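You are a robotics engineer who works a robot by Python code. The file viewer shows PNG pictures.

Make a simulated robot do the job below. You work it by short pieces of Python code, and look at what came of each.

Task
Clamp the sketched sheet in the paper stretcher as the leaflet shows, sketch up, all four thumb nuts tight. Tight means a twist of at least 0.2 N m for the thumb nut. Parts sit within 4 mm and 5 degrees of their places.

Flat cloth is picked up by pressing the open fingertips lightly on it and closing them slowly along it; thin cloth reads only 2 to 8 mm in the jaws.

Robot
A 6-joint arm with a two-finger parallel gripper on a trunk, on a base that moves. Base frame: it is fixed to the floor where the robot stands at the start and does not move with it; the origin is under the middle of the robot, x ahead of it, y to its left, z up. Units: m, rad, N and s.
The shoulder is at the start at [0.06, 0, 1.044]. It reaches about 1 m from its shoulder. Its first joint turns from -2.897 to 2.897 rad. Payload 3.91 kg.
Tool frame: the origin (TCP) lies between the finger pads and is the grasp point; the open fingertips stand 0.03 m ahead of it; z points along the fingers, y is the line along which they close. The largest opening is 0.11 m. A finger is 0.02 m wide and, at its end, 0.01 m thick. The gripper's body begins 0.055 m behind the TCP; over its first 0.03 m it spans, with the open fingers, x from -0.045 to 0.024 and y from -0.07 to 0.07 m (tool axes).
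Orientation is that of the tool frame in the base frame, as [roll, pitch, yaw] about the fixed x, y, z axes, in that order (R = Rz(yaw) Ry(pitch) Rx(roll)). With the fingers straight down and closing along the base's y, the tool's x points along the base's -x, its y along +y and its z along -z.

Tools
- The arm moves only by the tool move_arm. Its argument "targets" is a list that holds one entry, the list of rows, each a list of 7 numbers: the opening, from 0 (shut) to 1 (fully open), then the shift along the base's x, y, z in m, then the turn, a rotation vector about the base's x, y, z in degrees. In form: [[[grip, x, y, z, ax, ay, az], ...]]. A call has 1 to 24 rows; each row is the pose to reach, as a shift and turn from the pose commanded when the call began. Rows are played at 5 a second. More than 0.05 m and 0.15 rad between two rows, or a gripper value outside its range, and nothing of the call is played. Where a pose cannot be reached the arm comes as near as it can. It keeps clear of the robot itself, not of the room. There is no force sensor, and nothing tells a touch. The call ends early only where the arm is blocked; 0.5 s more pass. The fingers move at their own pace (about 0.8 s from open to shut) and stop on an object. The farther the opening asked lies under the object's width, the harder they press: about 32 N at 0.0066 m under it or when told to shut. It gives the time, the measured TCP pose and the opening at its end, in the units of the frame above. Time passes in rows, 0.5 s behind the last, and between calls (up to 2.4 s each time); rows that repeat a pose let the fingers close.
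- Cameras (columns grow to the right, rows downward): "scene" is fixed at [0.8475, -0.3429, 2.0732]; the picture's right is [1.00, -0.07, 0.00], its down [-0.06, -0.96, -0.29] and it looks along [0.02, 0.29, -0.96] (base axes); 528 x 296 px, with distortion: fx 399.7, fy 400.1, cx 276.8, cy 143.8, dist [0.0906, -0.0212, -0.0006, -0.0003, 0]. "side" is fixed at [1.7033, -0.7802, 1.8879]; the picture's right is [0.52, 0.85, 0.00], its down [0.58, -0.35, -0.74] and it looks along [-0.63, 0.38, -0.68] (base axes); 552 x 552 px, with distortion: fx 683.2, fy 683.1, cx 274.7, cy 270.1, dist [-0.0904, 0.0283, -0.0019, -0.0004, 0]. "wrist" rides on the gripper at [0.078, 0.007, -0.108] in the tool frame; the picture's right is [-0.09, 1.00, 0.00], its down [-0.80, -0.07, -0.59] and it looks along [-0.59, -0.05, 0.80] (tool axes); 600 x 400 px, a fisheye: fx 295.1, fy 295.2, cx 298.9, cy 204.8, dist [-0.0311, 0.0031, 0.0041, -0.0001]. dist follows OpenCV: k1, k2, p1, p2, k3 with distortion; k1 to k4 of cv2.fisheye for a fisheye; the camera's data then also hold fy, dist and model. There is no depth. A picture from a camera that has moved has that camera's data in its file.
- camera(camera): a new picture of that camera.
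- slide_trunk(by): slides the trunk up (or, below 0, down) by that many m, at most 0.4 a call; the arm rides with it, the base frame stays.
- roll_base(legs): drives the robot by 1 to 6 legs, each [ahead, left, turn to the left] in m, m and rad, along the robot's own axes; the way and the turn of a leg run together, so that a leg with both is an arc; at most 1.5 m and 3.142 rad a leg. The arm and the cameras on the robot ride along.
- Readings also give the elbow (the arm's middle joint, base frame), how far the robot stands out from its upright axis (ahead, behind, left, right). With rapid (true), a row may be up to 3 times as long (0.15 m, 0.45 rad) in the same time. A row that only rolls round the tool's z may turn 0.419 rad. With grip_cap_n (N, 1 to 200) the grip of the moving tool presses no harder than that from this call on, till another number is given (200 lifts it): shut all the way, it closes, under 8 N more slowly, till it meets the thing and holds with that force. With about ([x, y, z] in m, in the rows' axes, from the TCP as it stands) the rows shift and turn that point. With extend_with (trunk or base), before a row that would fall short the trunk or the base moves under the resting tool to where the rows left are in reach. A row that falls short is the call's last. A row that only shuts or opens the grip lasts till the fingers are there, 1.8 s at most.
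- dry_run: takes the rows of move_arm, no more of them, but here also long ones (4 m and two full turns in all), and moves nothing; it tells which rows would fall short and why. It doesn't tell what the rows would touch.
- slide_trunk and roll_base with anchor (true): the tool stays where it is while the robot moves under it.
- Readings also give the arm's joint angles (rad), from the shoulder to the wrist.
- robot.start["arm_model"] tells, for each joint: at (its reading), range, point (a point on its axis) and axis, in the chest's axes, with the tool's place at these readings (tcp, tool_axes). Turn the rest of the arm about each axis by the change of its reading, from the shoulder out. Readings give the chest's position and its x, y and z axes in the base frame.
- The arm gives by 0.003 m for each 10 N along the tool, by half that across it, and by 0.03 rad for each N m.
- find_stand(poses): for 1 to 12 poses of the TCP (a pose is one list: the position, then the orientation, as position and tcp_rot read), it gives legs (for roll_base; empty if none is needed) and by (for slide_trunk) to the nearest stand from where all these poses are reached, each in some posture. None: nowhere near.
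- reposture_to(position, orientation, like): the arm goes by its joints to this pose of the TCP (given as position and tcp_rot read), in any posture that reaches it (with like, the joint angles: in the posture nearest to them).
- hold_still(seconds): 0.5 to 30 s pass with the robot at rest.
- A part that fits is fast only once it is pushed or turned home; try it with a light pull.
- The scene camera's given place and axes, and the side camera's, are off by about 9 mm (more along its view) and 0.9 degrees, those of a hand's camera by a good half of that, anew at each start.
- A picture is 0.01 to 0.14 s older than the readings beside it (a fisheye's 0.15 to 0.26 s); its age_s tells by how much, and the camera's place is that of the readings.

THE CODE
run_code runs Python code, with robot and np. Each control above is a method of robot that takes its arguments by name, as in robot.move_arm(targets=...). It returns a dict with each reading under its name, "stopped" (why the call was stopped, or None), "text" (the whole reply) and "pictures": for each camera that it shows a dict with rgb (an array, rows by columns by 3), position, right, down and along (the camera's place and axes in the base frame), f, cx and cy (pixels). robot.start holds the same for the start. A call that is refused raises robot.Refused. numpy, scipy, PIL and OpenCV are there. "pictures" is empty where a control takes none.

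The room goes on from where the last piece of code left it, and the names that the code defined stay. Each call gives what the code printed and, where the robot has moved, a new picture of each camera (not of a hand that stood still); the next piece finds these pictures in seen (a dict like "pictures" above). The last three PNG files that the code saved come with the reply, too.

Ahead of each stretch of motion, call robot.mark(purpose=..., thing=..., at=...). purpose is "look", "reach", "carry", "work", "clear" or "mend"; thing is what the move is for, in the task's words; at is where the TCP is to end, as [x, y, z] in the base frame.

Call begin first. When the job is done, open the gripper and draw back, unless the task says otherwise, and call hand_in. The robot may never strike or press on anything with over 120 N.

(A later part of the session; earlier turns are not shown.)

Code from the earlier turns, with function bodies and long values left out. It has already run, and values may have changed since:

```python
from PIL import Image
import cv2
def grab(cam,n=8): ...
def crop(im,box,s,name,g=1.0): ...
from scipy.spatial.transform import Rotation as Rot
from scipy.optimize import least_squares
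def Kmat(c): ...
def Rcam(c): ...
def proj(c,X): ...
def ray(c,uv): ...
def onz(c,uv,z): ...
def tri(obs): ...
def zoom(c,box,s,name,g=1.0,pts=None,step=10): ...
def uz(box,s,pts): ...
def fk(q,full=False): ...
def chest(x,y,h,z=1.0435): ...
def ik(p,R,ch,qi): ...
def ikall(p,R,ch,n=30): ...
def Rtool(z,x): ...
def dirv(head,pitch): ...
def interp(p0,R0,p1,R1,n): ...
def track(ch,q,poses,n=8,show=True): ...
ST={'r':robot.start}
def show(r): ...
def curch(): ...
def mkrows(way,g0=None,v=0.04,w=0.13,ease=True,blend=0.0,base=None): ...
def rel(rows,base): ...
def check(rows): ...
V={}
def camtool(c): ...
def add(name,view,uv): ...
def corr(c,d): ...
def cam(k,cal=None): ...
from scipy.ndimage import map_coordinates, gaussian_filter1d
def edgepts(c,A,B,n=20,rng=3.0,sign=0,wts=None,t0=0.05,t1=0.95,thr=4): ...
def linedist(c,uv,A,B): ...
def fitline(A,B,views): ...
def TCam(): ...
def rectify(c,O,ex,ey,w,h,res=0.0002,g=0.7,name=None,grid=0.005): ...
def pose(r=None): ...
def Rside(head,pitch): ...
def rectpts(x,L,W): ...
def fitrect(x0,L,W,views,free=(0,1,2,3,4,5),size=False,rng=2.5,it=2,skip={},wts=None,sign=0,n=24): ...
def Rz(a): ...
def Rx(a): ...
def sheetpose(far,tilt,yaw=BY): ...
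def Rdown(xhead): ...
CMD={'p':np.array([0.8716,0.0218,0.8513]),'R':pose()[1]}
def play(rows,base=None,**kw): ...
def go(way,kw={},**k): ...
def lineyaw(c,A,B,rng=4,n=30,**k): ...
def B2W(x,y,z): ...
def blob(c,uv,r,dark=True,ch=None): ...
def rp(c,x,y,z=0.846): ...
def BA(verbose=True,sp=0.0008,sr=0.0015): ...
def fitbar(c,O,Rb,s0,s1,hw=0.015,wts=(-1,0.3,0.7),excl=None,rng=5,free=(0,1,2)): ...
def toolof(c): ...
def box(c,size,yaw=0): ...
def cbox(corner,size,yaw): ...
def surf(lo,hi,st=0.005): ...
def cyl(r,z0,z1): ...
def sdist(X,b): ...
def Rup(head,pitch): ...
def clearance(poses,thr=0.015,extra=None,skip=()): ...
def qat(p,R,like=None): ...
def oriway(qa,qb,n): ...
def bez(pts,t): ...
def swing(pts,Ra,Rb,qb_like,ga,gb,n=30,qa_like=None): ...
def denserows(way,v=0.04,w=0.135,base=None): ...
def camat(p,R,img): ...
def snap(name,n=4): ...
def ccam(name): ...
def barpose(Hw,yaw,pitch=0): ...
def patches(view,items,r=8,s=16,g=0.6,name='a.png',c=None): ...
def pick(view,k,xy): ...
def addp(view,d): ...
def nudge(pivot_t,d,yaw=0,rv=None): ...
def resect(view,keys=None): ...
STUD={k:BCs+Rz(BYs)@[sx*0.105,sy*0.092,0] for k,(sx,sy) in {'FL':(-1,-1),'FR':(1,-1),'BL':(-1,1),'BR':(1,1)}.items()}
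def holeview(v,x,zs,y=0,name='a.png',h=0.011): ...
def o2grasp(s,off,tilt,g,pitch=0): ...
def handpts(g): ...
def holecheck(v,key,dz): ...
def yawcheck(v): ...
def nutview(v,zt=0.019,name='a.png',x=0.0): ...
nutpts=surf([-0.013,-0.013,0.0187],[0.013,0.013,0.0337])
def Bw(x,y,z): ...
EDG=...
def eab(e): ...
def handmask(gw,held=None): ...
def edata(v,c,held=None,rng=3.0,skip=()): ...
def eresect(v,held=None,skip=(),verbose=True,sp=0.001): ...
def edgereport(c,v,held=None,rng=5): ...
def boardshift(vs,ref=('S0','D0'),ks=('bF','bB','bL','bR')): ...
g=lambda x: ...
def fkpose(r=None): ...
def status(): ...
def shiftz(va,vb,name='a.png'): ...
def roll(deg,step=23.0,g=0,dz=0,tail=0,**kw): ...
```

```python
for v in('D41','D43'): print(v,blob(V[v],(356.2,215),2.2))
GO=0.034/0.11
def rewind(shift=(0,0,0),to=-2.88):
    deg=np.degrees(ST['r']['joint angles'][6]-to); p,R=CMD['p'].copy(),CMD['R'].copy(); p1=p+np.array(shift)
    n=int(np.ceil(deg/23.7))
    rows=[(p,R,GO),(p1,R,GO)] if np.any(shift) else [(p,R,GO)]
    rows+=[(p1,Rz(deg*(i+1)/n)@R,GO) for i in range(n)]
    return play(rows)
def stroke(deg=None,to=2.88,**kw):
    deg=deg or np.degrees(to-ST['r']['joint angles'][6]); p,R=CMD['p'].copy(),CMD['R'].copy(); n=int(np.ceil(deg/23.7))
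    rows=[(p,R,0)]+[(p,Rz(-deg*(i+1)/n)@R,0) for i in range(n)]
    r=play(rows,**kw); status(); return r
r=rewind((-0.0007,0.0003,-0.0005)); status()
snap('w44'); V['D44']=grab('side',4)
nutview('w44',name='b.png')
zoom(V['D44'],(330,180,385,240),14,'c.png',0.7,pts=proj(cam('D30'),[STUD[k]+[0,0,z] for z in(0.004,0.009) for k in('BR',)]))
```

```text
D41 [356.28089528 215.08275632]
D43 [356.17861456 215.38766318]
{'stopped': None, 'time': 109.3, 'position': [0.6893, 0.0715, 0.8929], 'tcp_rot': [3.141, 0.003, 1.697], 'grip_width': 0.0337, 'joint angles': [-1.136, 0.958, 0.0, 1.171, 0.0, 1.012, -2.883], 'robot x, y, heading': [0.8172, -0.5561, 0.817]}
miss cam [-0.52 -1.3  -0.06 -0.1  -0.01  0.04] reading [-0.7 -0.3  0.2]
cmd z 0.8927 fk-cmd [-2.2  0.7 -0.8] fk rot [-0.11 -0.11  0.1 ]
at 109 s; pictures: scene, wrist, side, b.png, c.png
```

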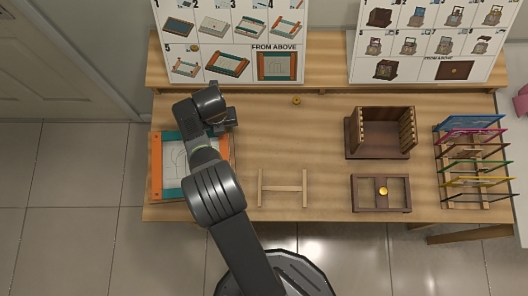

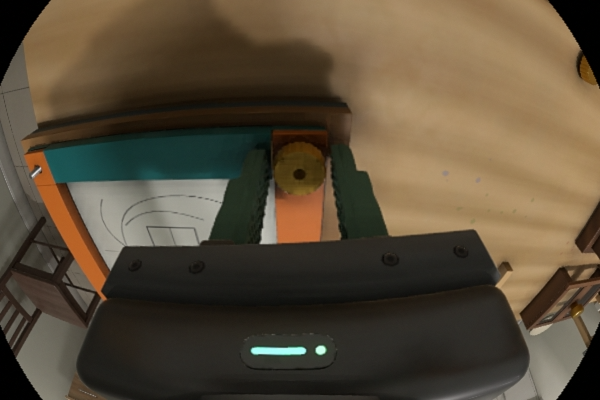

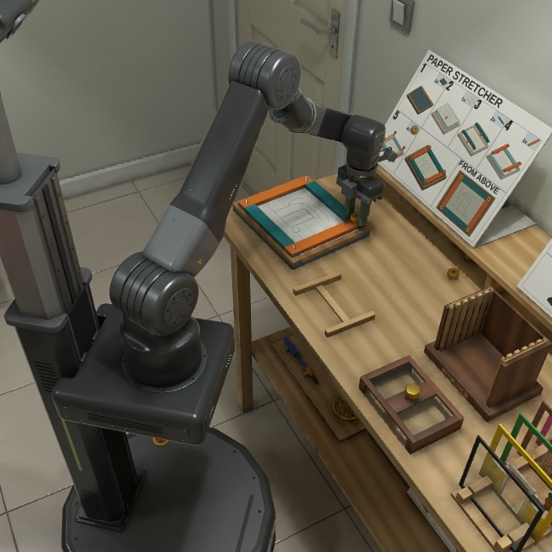

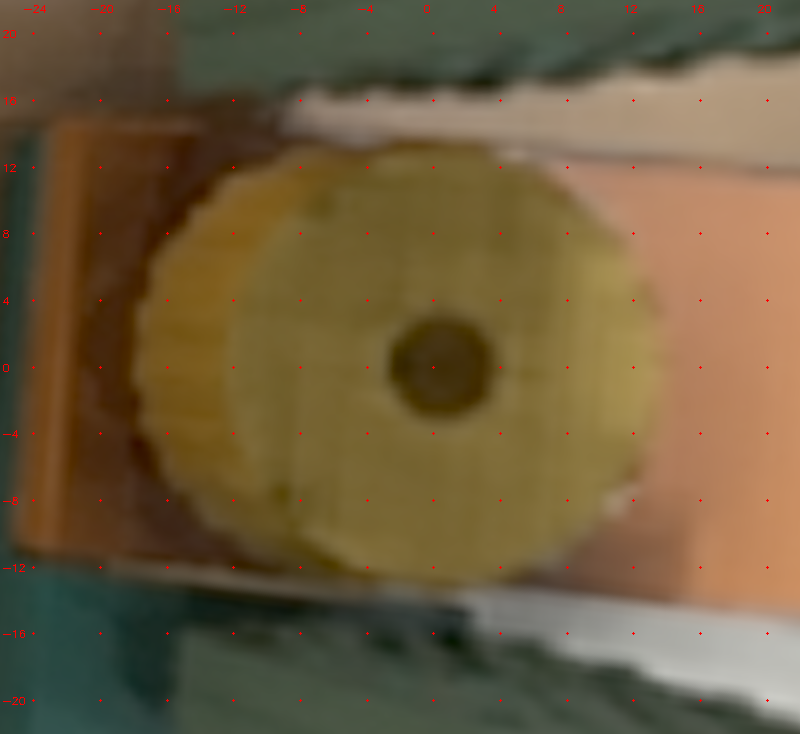

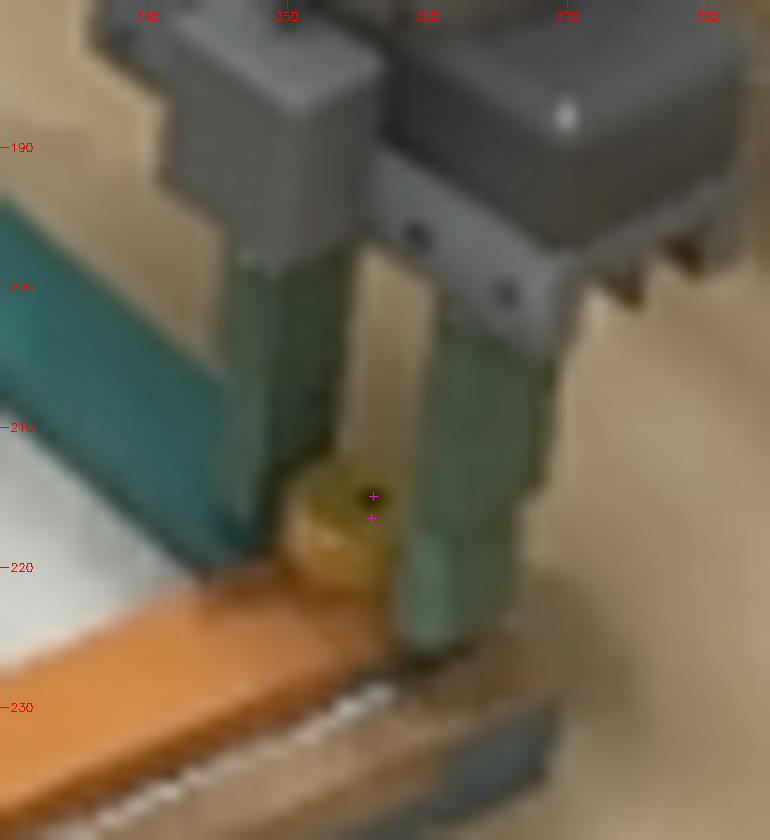

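```python
r=stroke()
snap('w45'); V['D45']=grab('side',4); print(blob(V['D45'],(356.2,215.6),2.2))
nutview('w45',name='b.png')
zoom(V['D45'],(330,180,385,240),14,'c.png',0.7,pts=proj(cam('D30'),[STUD[k]+[0,0,z] for z in(0.004,0.009) for k in('BR',)]))
```

```text
{'stopped': None, 'time': 113.3, 'position': [0.6897, 0.0702, 0.8925], 'tcp_rot': [-3.141, -0.003, 2.214], 'grip_width': 0.0248, 'joint angles': [-1.134, 0.958, 0.0, 1.176, 0.002, 1.004, 2.88], 'robot x, y, heading': [0.8172, -0.5561, 0.817]}
miss cam [-0.54 -0.71 -0.4   0.04  0.08 -0.08] reading [-0.3 -1.6 -0.2]
cmd z 0.8927 fk-cmd [-0.9  0.4 -2.3] fk rot [ 0.01  0.05 -0.09]
[356.07762902 215.49343005]
at 113 s; pictures: scene, wrist, side, b.png, c.png
```

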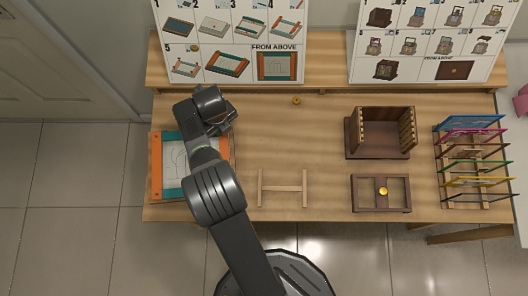

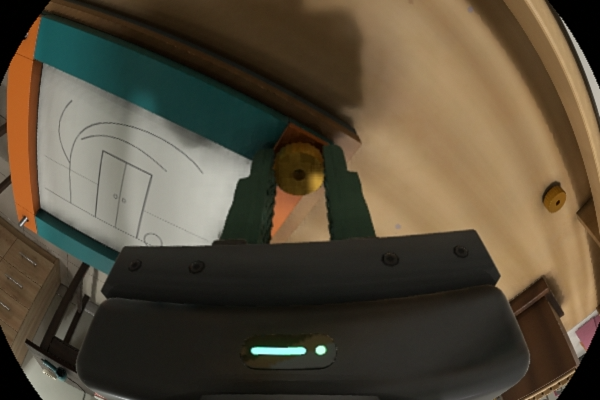

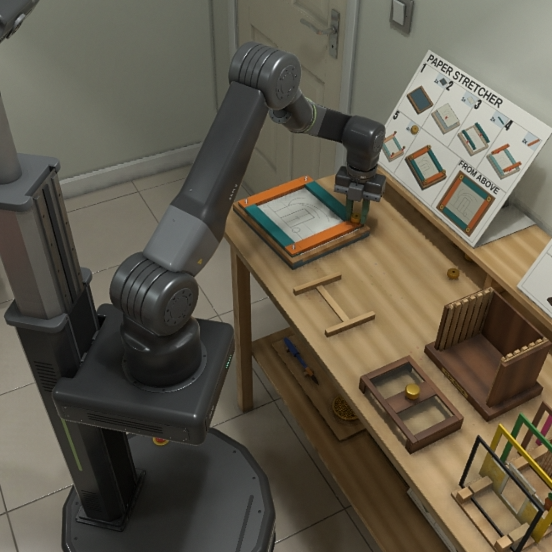

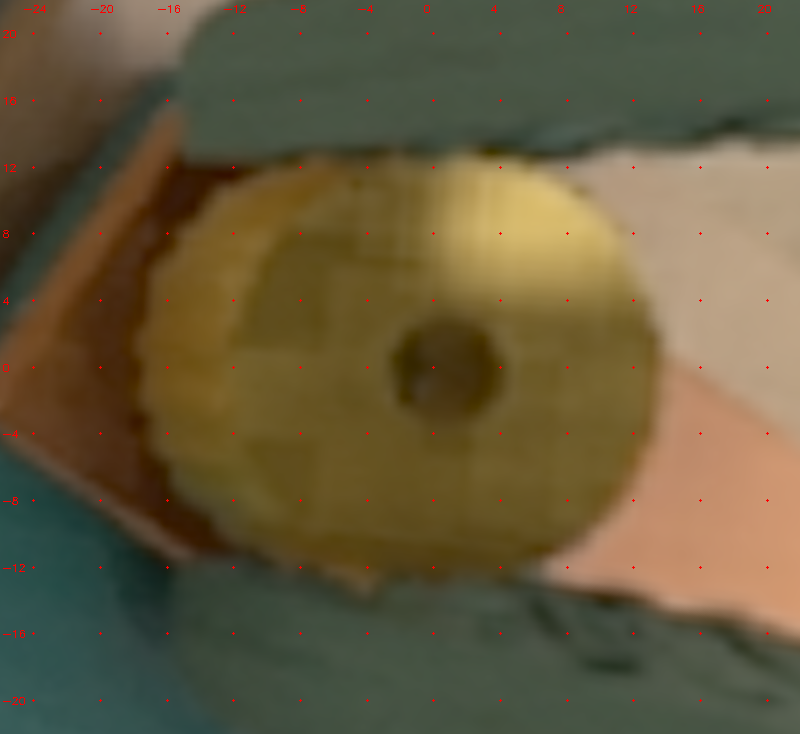

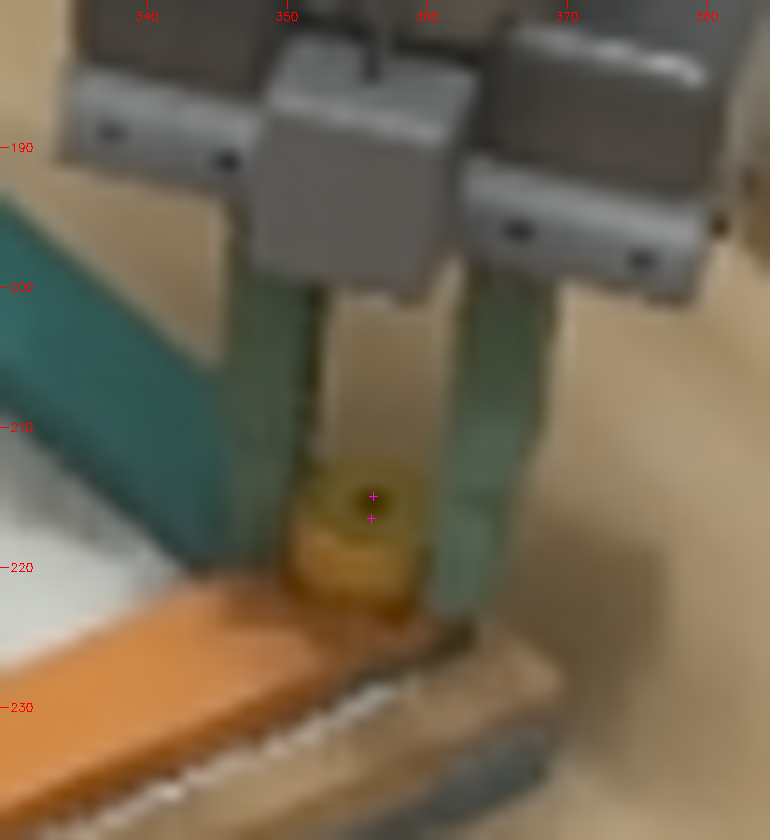

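```python
def nutlook(n,key='BR',box=(330,180,385,240)):
    snap('w%d'%n); V['D%d'%n]=grab('side',4); c=cam('D30')
    u=proj(c,STUD[key]+[0,0,0.006])[0]; b_=blob(V['D%d'%n],u,2.2); print('hole px',np.round(b_,2))
    o1=nutview('w%d'%n,name=None); x0,y0=int(u[0])-25,int(u[1])-25
    zoom(V['D%d'%n],(x0,y0,x0+50,y0+45),12,'c.png',0.7,pts=proj(c,[STUD[key]+[0,0,z] for z in(0.004,0.009)]))
    o2=np.array(Image.open('c.png')); o1=cv2.resize(o1,(int(o1.shape[1]*540/o1.shape[0]),540)); Image.fromarray(np.hstack([o1,o2])).save('c.png')
r=rewind((0,0,-0.0012)); status()
r=stroke(); nutlook(46)
```

```text
{'stopped': None, 'time': 117.4, 'position': [0.6892, 0.07, 0.8921], 'tcp_rot': [3.138, -0.001, 1.698], 'grip_width': 0.0338, 'joint angles': [-1.136, 0.96, 0.0, 1.175, -0.002, 1.009, -2.878], 'robot x, y, heading': [0.8172, -0.5561, 0.817]}
miss cam [-2.16 -0.86  0.31 -0.08 -0.02  0.09] reading [-0.8 -1.8  0.6]
cmd z 0.8915 fk-cmd [-1.4 -0.4 -1.8] fk rot [-0.24 -0.26  0.05]
{'stopped': None, 'time': 121.4, 'position': [0.6891, 0.0703, 0.8902], 'tcp_rot': [3.14, -0.002, 2.216], 'grip_width': 0.0249, 'joint angles': [-1.134, 0.958, 0.0, 1.178, 0.002, 1.002, 2.878], 'robot x, y, heading': [0.8172, -0.5561, 0.817]}
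miss cam [-0.78 -0.72 -0.99  0.09  0.13 -0.07] reading [-0.9 -1.5 -1.3]
cmd z 0.8915 fk-cmd [-0.9 -0.1 -1.6] fk rot [ 0.01  0.05 -0.08]
hole px [356.01 215.69]
at 121 s; pictures: scene, wrist, side, c.png
```

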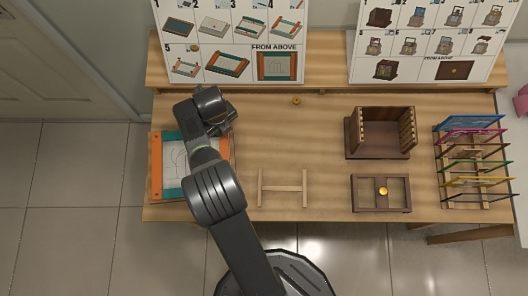

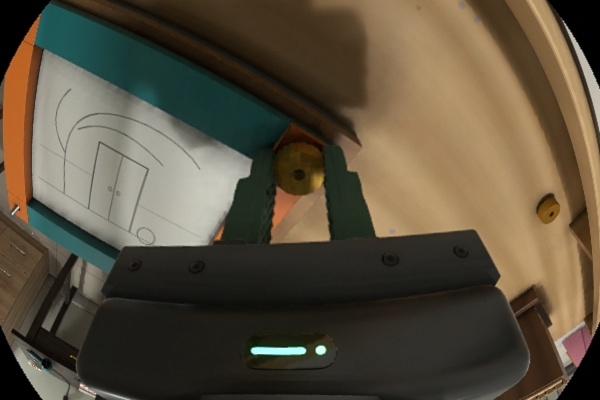

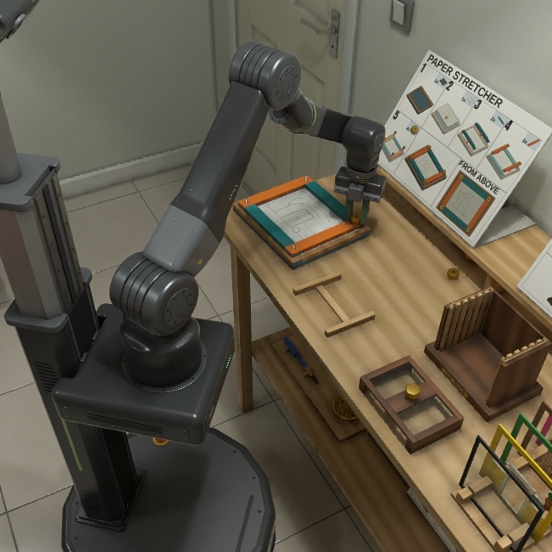

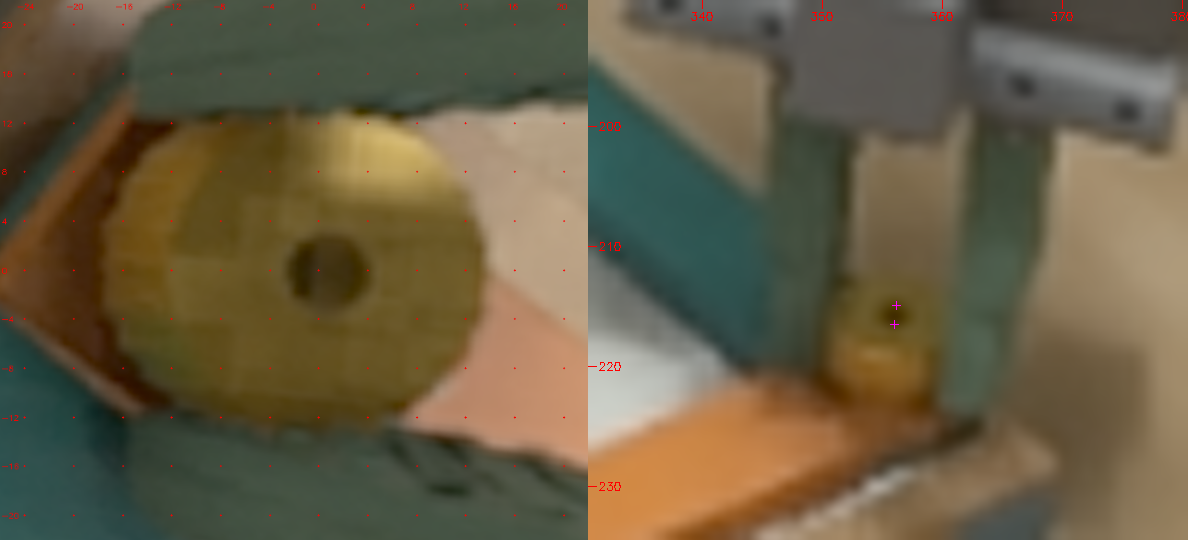

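```python
snap('w46b'); print(V['w46']['age_s'],V['w46b']['age_s'],np.abs(V['w46']['frgb']-V['w46b']['frgb']).mean(),np.abs(V['w45']['frgb']-V['w46b']['frgb']).mean())
for v in('w43','w45','w46','w46b'): print(v,blob(V[v],(551,202),14,ch=(0,0,1)))
print(blob(seen['wrist'],(551,202),14,ch=(0,0,1)))
```

```text
0.178 0.178 1.4737511 8.342082
w43 [549.99010533 200.54874492]
w45 [553.34222737 197.21868932]
w46 [547.44118763 208.4223893 ]
w46b [547.45847701 208.39837283]
[547.45441042 208.39870928]
at 121 s; pictures: none, as the robot has not moved
```

```python
r=rewind((0,0,-0.001)); status()
r=stroke(); nutlook(47)
```

```text
{'stopped': None, 'time': 125.5, 'position': [0.6892, 0.0706, 0.8902], 'tcp_rot': [3.139, 0.001, 1.692], 'grip_width': 0.0338, 'joint angles': [-1.134, 0.96, 0.0, 1.175, -0.002, 1.005, -2.876], 'robot x, y, heading': [0.8172, -0.5561, 0.817]}
miss cam [-0.55 -0.23 -0.37  0.05 -0.09 -0.07] reading [-0.8 -1.2 -0.3]
cmd z 0.8905 fk-cmd [-0.6  0.7 -0.8] fk rot [-0.02 -0.18 -0.18]
{'stopped': None, 'time': 130.1, 'position': [0.6897, 0.0702, 0.8884], 'tcp_rot': [3.14, 0.002, 2.218], 'grip_width': 0.025, 'joint angles': [-1.134, 0.962, 0.0, 1.178, -0.002, 1.0, 2.882], 'robot x, y, heading': [0.8172, -0.5561, 0.817]}
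miss cam [-0.33  0.92 -0.23  0.01 -0.11 -0.2 ] reading [-0.3 -1.6 -2.1]
cmd z 0.8905 fk-cmd [-0.3  0.3 -3.1] fk rot [-0.04 -0.18 -0.3 ]
hole px [356.08 216.07]
at 130 s; pictures: scene, wrist, side, c.png
```

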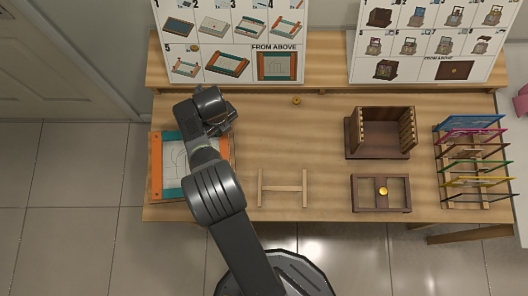

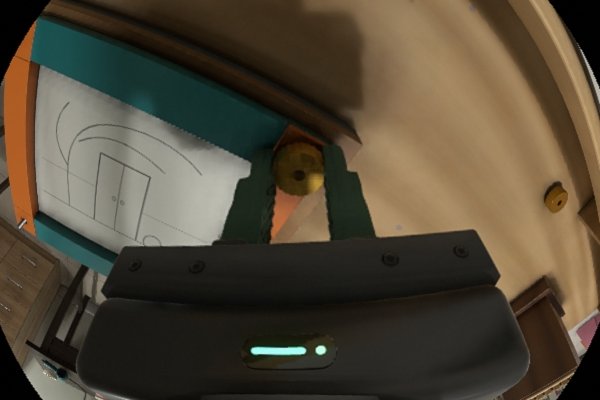

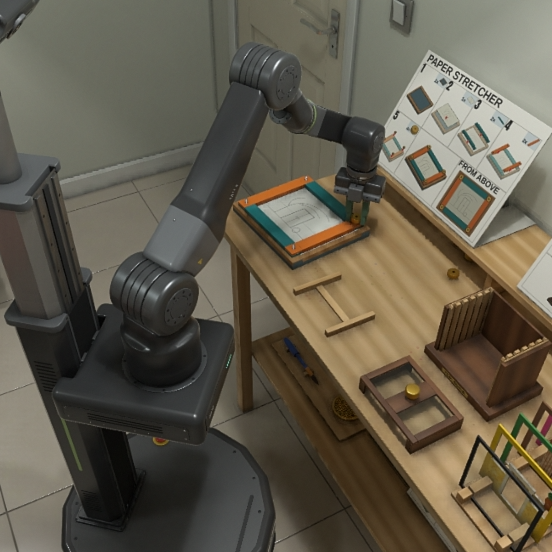

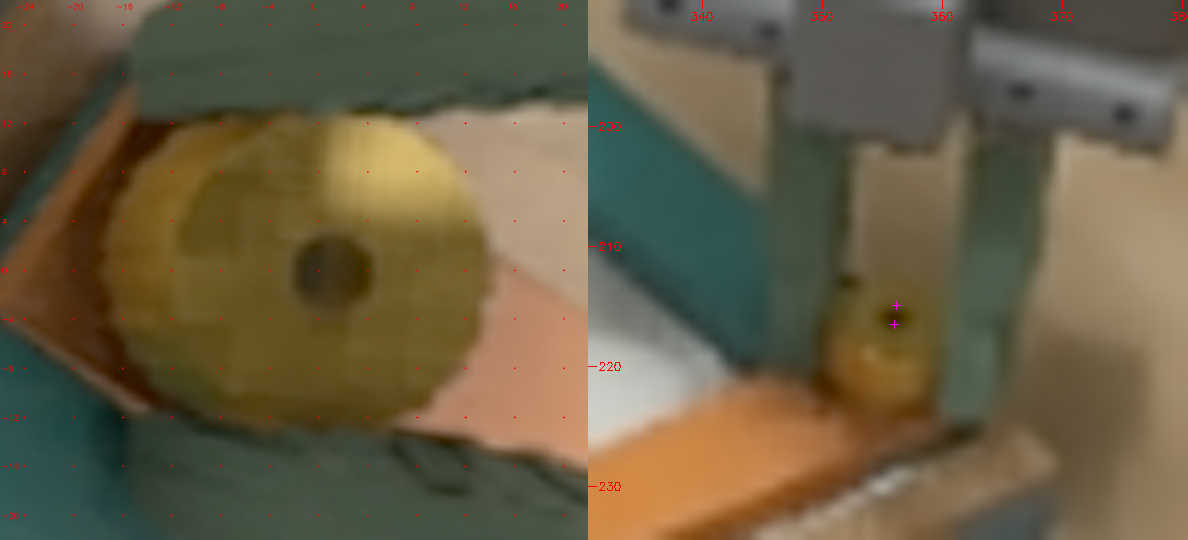

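```python
r=rewind((0,0,0.0015)); status()
r=stroke(); nutlook(48)
```

```text
{'stopped': None, 'time': 135.3, 'position': [0.6896, 0.0715, 0.8927], 'tcp_rot': [-3.138, 0.006, 1.699], 'grip_width': 0.0338, 'joint angles': [-1.134, 0.96, 0.0, 1.169, 0.007, 1.014, -2.89], 'robot x, y, heading': [0.8172, -0.5561, 0.817]}
miss cam [-1.88  0.45  0.75 -0.34  0.32  0.06] reading [-0.4 -0.3  0.7]
cmd z 0.8920 fk-cmd [-2.2  0.6 -1.1] fk rot [-0.35  0.16  0.  ]
{'stopped': None, 'time': 139.4, 'position': [0.6905, 0.0702, 0.8921], 'tcp_rot': [-3.14, 0.003, 2.214], 'grip_width': 0.0252, 'joint angles': [-1.134, 0.958, 0.0, 1.175, 0.002, 1.009, 2.882], 'robot x, y, heading': [0.8172, -0.5561, 0.817]}
miss cam [-0.27 -1.41  0.67 -0.11  0.08  0.11] reading [ 0.5 -1.6  0.1]
cmd z 0.8920 fk-cmd [-0.7 -0.3 -1.2] fk rot [-0.19 -0.03  0.03]
hole px [356.13 216.24]
at 139 s; pictures: scene, wrist, side, c.png
```

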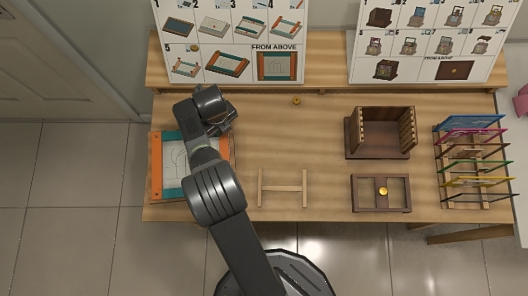

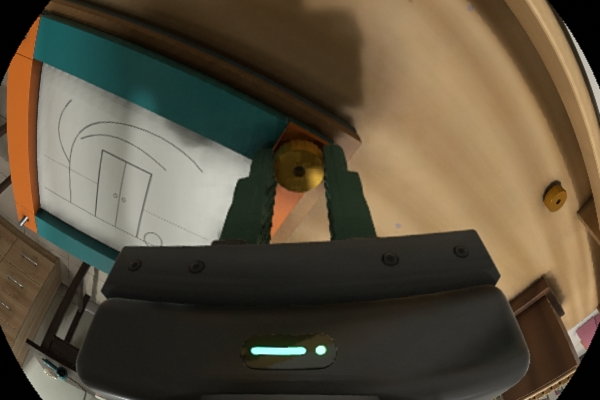

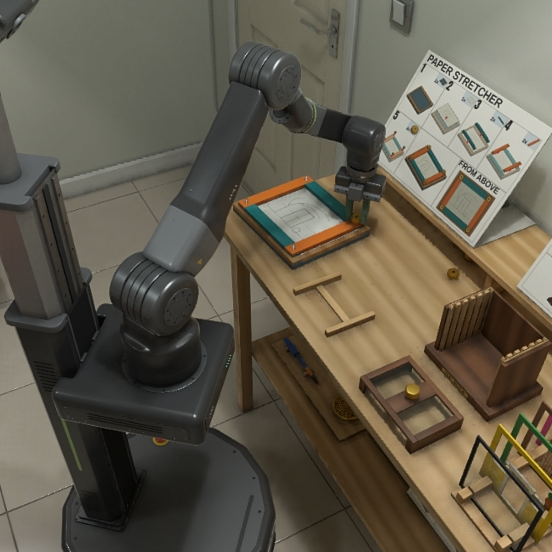

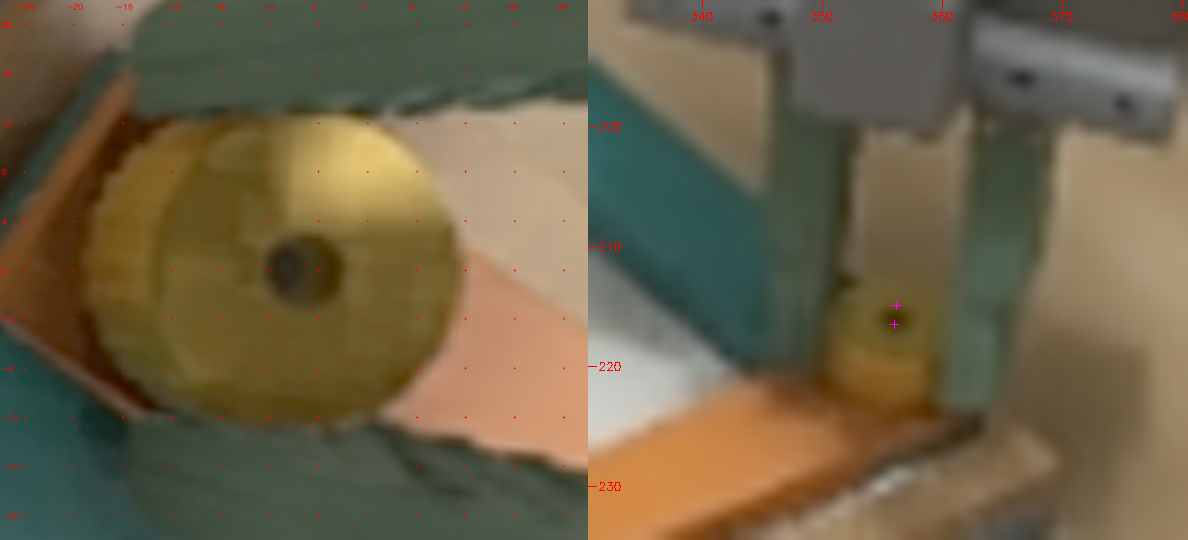

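```python
def lag():
    a=Rot.from_matrix(pose()[1]@CMD['R'].T).as_rotvec(degrees=True)[2]; b_=Rot.from_matrix(pose(ST['r'])[1]@CMD['R'].T).as_rotvec(degrees=True)[2]; c_=Rot.from_matrix(fkpose()[1]@CMD['R'].T).as_rotvec(degrees=True)[2]
    print('lag',np.round([a,b_,c_],2)); return (a+b_+c_)/3
r=rewind((0,0,-0.0005)); status(); lag()
r=stroke(110); L=lag()
for i in range(2):
    if L>0.4: break
    r=roll(110); L=lag()
nutlook(49)
```

```text
{'stopped': None, 'time': 143.4, 'position': [0.6891, 0.0715, 0.8912], 'tcp_rot': [3.139, 0.004, 1.69], 'grip_width': 0.0342, 'joint angles': [-1.136, 0.96, 0.0, 1.171, 0.0, 1.012, -2.876], 'robot x, y, heading': [0.8172, -0.5561, 0.817]}
miss cam [-0.7   0.19  0.28 -0.2  -0.18  0.1 ] reading [-0.9 -0.3 -0.3]
cmd z 0.8915 fk-cmd [-2.2  0.5 -0.9] fk rot [-0.22 -0.16 -0.02]
lag [ 0.1  -0.02 -0.02]
{'stopped': None, 'time': 146.0, 'position': [0.6896, 0.0709, 0.8906], 'tcp_rot': [-3.141, 0.0, -0.23], 'grip_width': 0.0246, 'joint angles': [-1.134, 0.96, 0.0, 1.175, 0.0, 1.005, -0.958], 'robot x, y, heading': [0.8172, -0.5561, 0.817]}
miss cam [ 0.85 -0.18 -0.98 -0.05 -0.12  0.18] reading [-0.4 -0.9 -0.9]
cmd z 0.8915 fk-cmd [-0.7  0.3 -1.8] fk rot [-0.05 -0.09 -0.02]
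lag [ 0.18 -0.03 -0.02]
{'stopped': None, 'time': 147.7, 'position': [0.6898, 0.0705, 0.8911], 'tcp_rot': [3.138, 0.003, -2.15], 'grip_width': 0.0251, 'joint angles': [-1.134, 0.955, 0.0, 1.182, 0.0, 0.997, 0.962], 'robot x, y, heading': [0.8172, -0.556, 0.817]}
miss cam [ 0.58 -1.22  2.13  0.26  0.06  0.15] reading [-0.2 -1.3 -0.4]
cmd z 0.8915 fk-cmd [-0.8  0.  -1. ] fk rot [ 0.25  0.03 -0.03]
lag [ 0.15 -0.04 -0.03]
{'stopped': None, 'time': 149.4, 'position': [0.6896, 0.0714, 0.8914], 'tcp_rot': [-3.14, -0.001, 2.219], 'grip_width': 0.0252, 'joint angles': [-1.134, 0.958, 0.0, 1.175, 0.002, 1.007, 2.878], 'robot x, y, heading': [0.8172, -0.5561, 0.817]}
miss cam [-0.45  1.03  0.68 -0.04  0.08  0.26] reading [-0.4 -0.4 -0.1]
cmd z 0.8915 fk-cmd [-1.   0.3 -0.9] fk rot [-0.11  0.    0.13]
lag [0.26 0.29 0.13]
hole px [356.12 216.25]
at 149 s; pictures: scene, wrist, side, c.png
```

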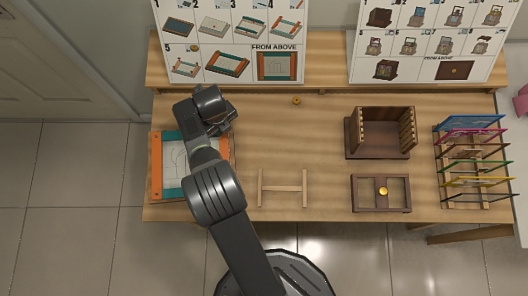

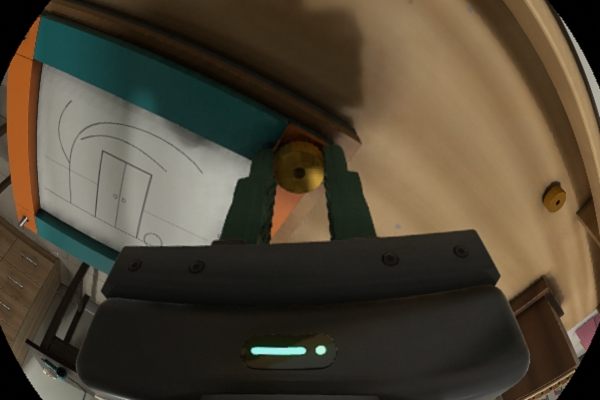

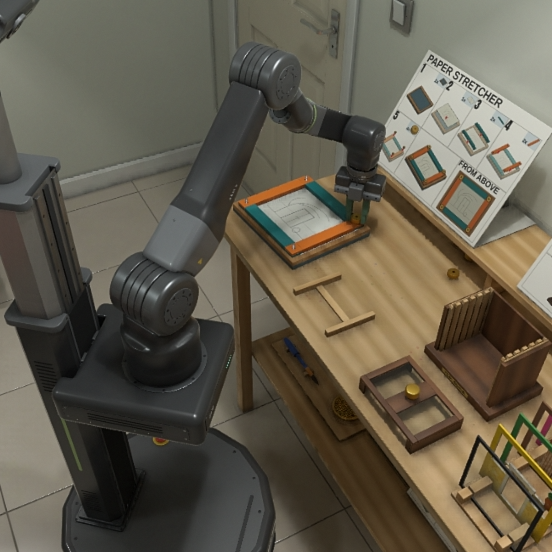

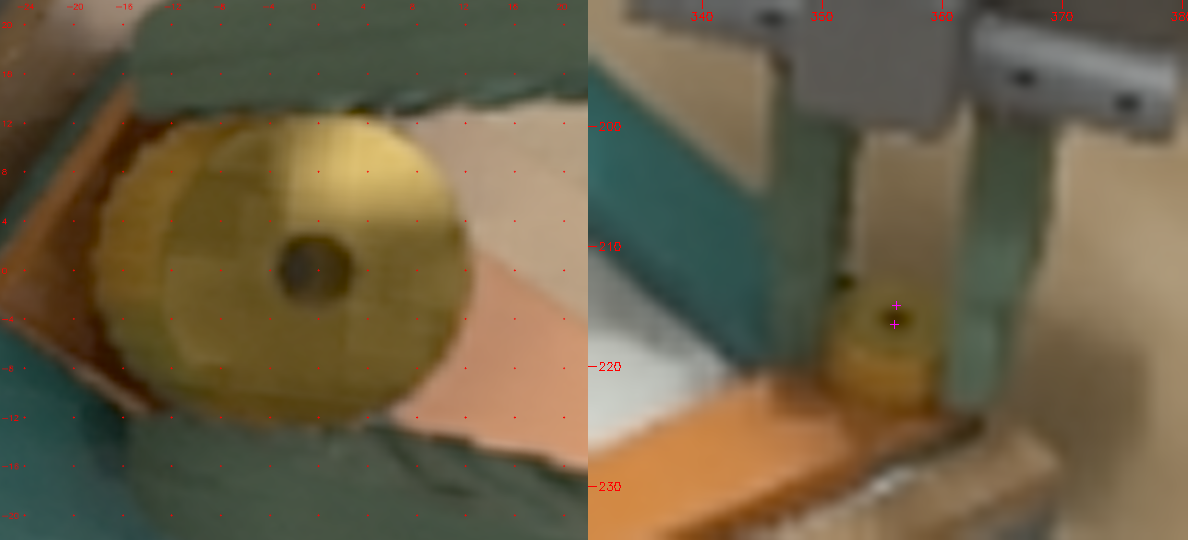

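```python
snap('w49b')
r=roll(4,step=1.0); lag(); snap('w50')
def imgrot(va,vb):
    """turn of the hand about the vertical between two wrist pictures, from the scene"""
    ca=camat(V[va]['cp'],V[va]['cR'],V[va]); cb=camat(V[vb]['cp'],V[vb]['cR'],V[vb])
    ga=cv2.cvtColor(V[va]['rgb'],cv2.COLOR_RGB2GRAY); gb=cv2.cvtColor(V[vb]['rgb'],cv2.COLOR_RGB2GRAY)
    m=(1-cv2.dilate(handmask(0.03,nutpts),np.ones((25,25),np.uint8))).astype(np.uint8)
    pa=cv2.goodFeaturesToTrack(ga,120,0.01,8,mask=m).reshape(-1,2)
    X=onz(ca,pa,0.845); ok=(np.linalg.norm(X-V[va]['cp'],axis=1)<0.35)&(ray(ca,pa)[:,2]<-0.2); pa=pa[ok]; X=X[ok]
    g0=proj(cb,X).astype(np.float32)
    pb,st,_=cv2.calcOpticalFlowPyrLK(ga,gb,pa.astype(np.float32),g0.copy(),winSize=(13,13),maxLevel=1,flags=cv2.OPTFLOW_USE_INITIAL_FLOW)
    ok=st.ravel()==1; X=X[ok]; pb=pb[ok]
    def f(x): return (proj(camat(V[vb]['cp']+x[:3],Rot.from_rotvec(x[3:]).as_matrix()@V[vb]['cR'],V[vb]),X)-pb).ravel()
    s=least_squares(lambda x:np.r_[f(x)/0.2,x[:3]/0.001,x[3:5]/0.004],np.zeros(6),loss='cauchy',x_scale=1e-3)
    print('extra lag by picture: %.2f deg'%np.degrees(s.x[5]),np.round(s.x[:3]*1e3,1),len(X),'rms %.2f'%np.median(np.abs(f(s.x)))); return np.degrees(s.x[5])
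imgrot('w49b','w50'); imgrot('w45','w50'); imgrot('w47','w50'); imgrot('w48','w50'); imgrot('w43','w50')
```

```text
{'stopped': None, 'time': 150.5, 'position': [0.6893, 0.0718, 0.8914], 'tcp_rot': [-3.141, 0.002, 2.151], 'grip_width': 0.0256, 'joint angles': [-1.134, 0.96, 0.0, 1.173, 0.0, 1.009, 2.946], 'robot x, y, heading': [0.8172, -0.5561, 0.817]}
miss cam [-0.87  1.01  0.61 -0.09 -0.    0.38] reading [-0.7 -0.  -0.1]
cmd z 0.8915 fk-cmd [-0.9  0.8 -1.6] fk rot [-0.19 -0.13  0.29]
lag [0.38 0.39 0.29]
extra lag by picture: 0.85 deg [-0.5  0.6 -0.1] 81 rms 0.49
extra lag by picture: 0.94 deg [-0.4  0.7  1. ] 81 rms 0.39
extra lag by picture: 1.30 deg [-0.2  0.6  1.6] 83 rms 0.34
extra lag by picture: 0.86 deg [-1.2  1.1  0.1] 80 rms 0.76
extra lag by picture: -0.03 deg [ 0.8 -0.2 -0.4] 78 rms 1.07
at 150 s; pictures: scene, wrist, side
```

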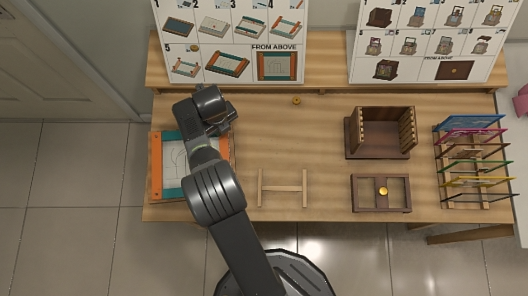

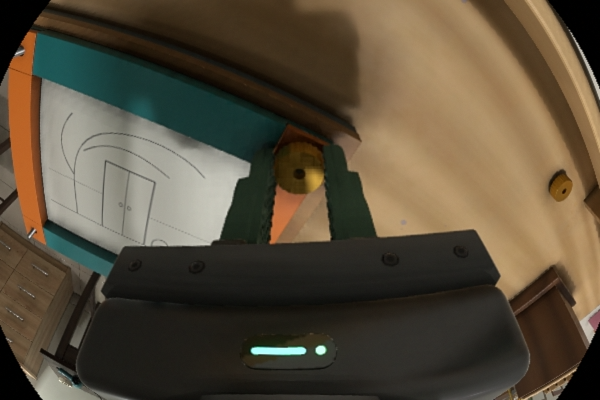

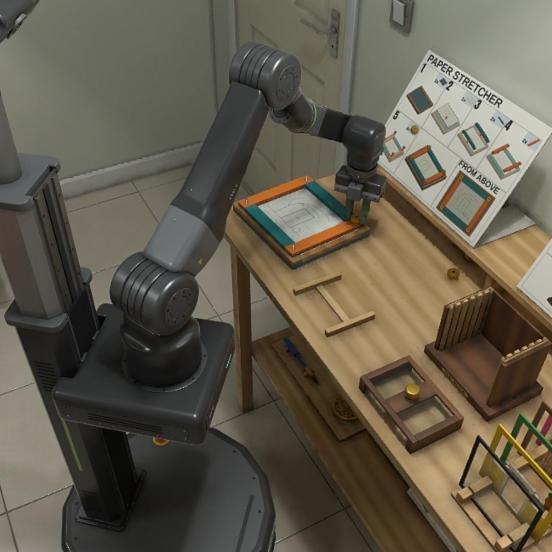

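```python
r=rewind((0,0,0),to=2.35); lag()
p,R=CMD['p'].copy(),CMD['R'].copy()
rows=[(p,R,0)]+[(p,Rz(-a)@R,0) for a in(3,7,11,14,16,17)]
r=play(rows,grip_cap_n=200); status(); lag()
nutlook(51)
def boardcheck(v):
    c=cam(v); o=[]
    for k in('bF','bR'):
        A,B=eab(EDG[k]); A[2]=B[2]=0.8195; q=lineyaw(c,A,B,rng=2.5,n=40); o.append('%s %.1f %.1f'%(k,q['offA'],q['offB']))
    print('board edges (start: bF 1.5 1.0, bR 2.9 1.4):',o)
boardcheck('D51')
```

```text
{'stopped': None, 'time': 151.9, 'position': [0.6896, 0.0715, 0.8911], 'tcp_rot': [-3.139, 0.005, 2.743], 'grip_width': 0.0344, 'joint angles': [-1.136, 0.962, 0.0, 1.171, -0.003, 1.012, 2.358], 'robot x, y, heading': [0.8172, -0.5561, 0.817]}
miss cam [-1.11  0.38 -0.48 -0.19 -0.25  0.07] reading [-0.4 -0.3 -0.4]
lag [0.07 0.16 0.04]
{'stopped': None, 'time': 154.2, 'position': [0.6894, 0.0714, 0.8911], 'tcp_rot': [-3.141, 0.005, 2.442], 'grip_width': 0.025, 'joint angles': [-1.134, 0.96, 0.0, 1.171, -0.002, 1.012, 2.655], 'robot x, y, heading': [0.8172, -0.5561, 0.817]}
miss cam [-0.93 -1.04  1.39 -0.21 -0.2  -0.06] reading [-0.6 -0.4 -0.4]
cmd z 0.8915 fk-cmd [-0.9  1.1 -0.9] fk rot [-0.19 -0.25 -0.11]
lag [-0.06 -0.08 -0.11]
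hole px [356.28 216.18]
board edges (start: bF 1.5 1.0, bR 2.9 1.4): ['bF 1.8 2.3', 'bR 2.7 2.6']
at 154 s; pictures: scene, wrist, side, c.png
```

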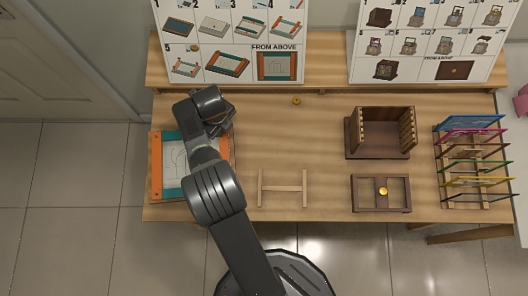

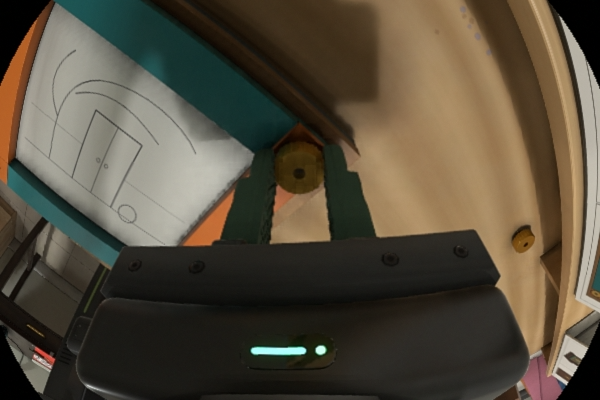

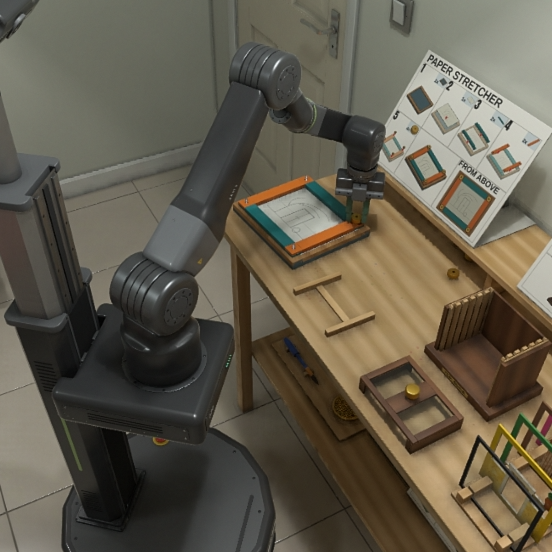

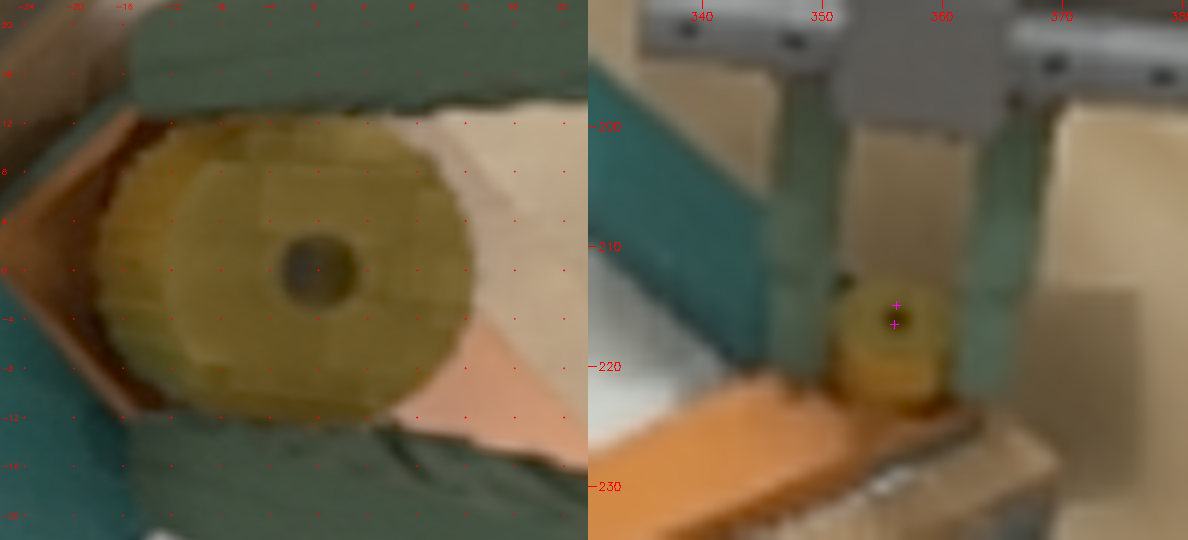

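```python
def nutcentre(v,zt):
    tc=camat(np.zeros(3),np.eye(3),V[v]); u=blob(V[v],proj(tc,[0,0,zt])[0],9); d=ray(tc,u)[0]
    return tc['position']+d*(zt-tc['position'][2])/d[2]
def unwrap(v,zt=0.019,rad=0.0128,a=(-75,75)):
    tc=camat(np.zeros(3),np.eye(3),V[v]); C=nutcentre(v,zt)
    an=np.radians(np.arange(a[0],a[1],0.15)); zz=np.arange(-0.002,0.014,0.00016)
    X=np.stack(np.broadcast_arrays(C[0]+rad*np.cos(an)[None],C[1]+rad*np.sin(an)[None],C[2]+zz[:,None]),-1)
    uv=proj(tc,X.reshape(-1,3)).reshape(len(zz),len(an),2).astype(np.float32)
    o=cv2.remap(V[v]['frgb'][...,0].astype(np.float32),uv[...,0],uv[...,1],cv2.INTER_CUBIC)
    o=o-gaussian_filter1d(o,50,axis=1); o=np.clip(128+o*18,0,255).astype(np.uint8); o=np.dstack([o]*3).copy()
    cv2.putText(o,v,(3,14),0,0.5,(255,0,0),1)
    for x in range(0,len(an),int(15/0.15)): cv2.line(o,(x,0),(x,6),(255,0,0),1)
    return o
snap('w51b',12)
Image.fromarray(np.vstack([unwrap(v) for v in('w38','w39','w40','w41','w42','w43','w44','w45','w46','w47')])).save('a.png')
Image.fromarray(np.vstack([unwrap(v) for v in('w48','w49','w49b','w50','w51','w51b')])).save('b.png')
for v in('D43','D45','D46','D47','D48','D49','D51'): boardcheck(v)
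```

```text
board edges (start: bF 1.5 1.0, bR 2.9 1.4): ['bF 1.3 2.4', 'bR 2.7 2.9']
board edges (start: bF 1.5 1.0, bR 2.9 1.4): ['bF 1.5 2.3', 'bR 2.8 2.6']
board edges (start: bF 1.5 1.0, bR 2.9 1.4): ['bF 1.5 2.3', 'bR 2.8 2.6']
board edges (start: bF 1.5 1.0, bR 2.9 1.4): ['bF 1.6 2.2', 'bR 2.8 2.6']
board edges (start: bF 1.5 1.0, bR 2.9 1.4): ['bF 1.8 2.4', 'bR 2.8 2.7']
board edges (start: bF 1.5 1.0, bR 2.9 1.4): ['bF 1.8 2.4', 'bR 2.8 2.6']
board edges (start: bF 1.5 1.0, bR 2.9 1.4): ['bF 1.8 2.3', 'bR 2.7 2.6']
at 154 s; pictures: a.png, b.png
```

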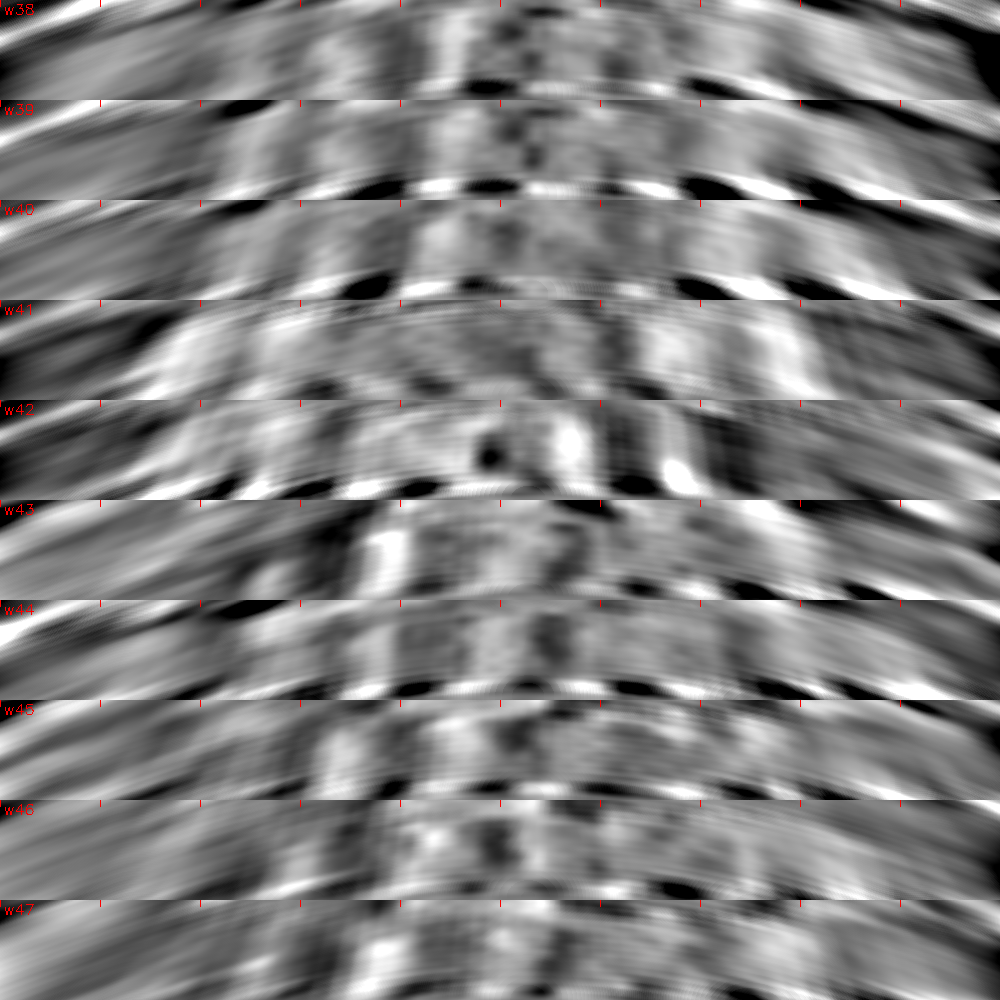

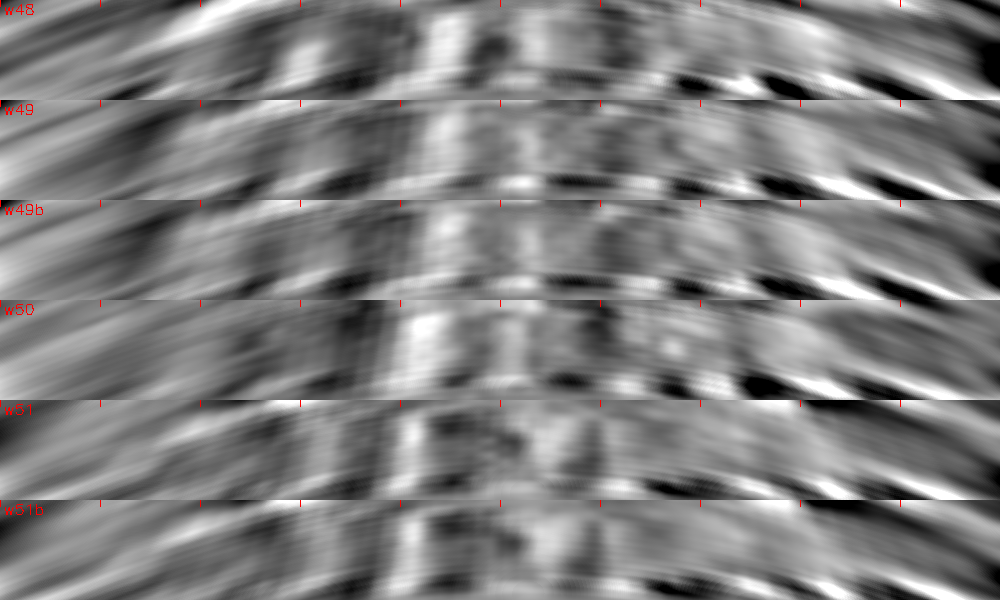

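```python
out=[]
for i in range(6):
    p,R=CMD['p'].copy(),CMD['R'].copy()
    r=robot.move_arm(targets=[rel([(p,Rz(-1.5)@R,0),(p,Rz(-3)@R,0)],(p,R))]); ST['r']=r; CMD['R']=Rz(-3)@R
    L=lag(); snap('w52_%d'%i,6); out.append((r['joint angles'][6],r['grip_width'],round(L,2)))
print(out)
Image.fromarray(np.vstack([unwrap(v) for v in['w51b']+['w52_%d'%i for i in range(6)]])).save('b.png')
V['D52']=grab('side',4); boardcheck('D52')
```

```text
lag [0.17 0.11 0.18]
lag [0.27 0.13 0.22]
lag [0.62 0.67 0.57]
lag [0.62 0.63 0.7 ]
lag [0.45 0.59 0.45]
lag [0.63 0.67 0.52]
[(2.704, 0.0249, np.float64(0.15)), (2.754, 0.0247, np.float64(0.2)), (2.8, 0.0246, np.float64(0.62)), (2.852, 0.0246, np.float64(0.65)), (2.906, 0.0247, np.float64(0.49)), (2.957, 0.025, np.float64(0.6))]
board edges (start: bF 1.5 1.0, bR 2.9 1.4): ['bF 1.8 2.3', 'bR 2.6 2.7']
at 158 s; pictures: scene, wrist, side, b.png
```

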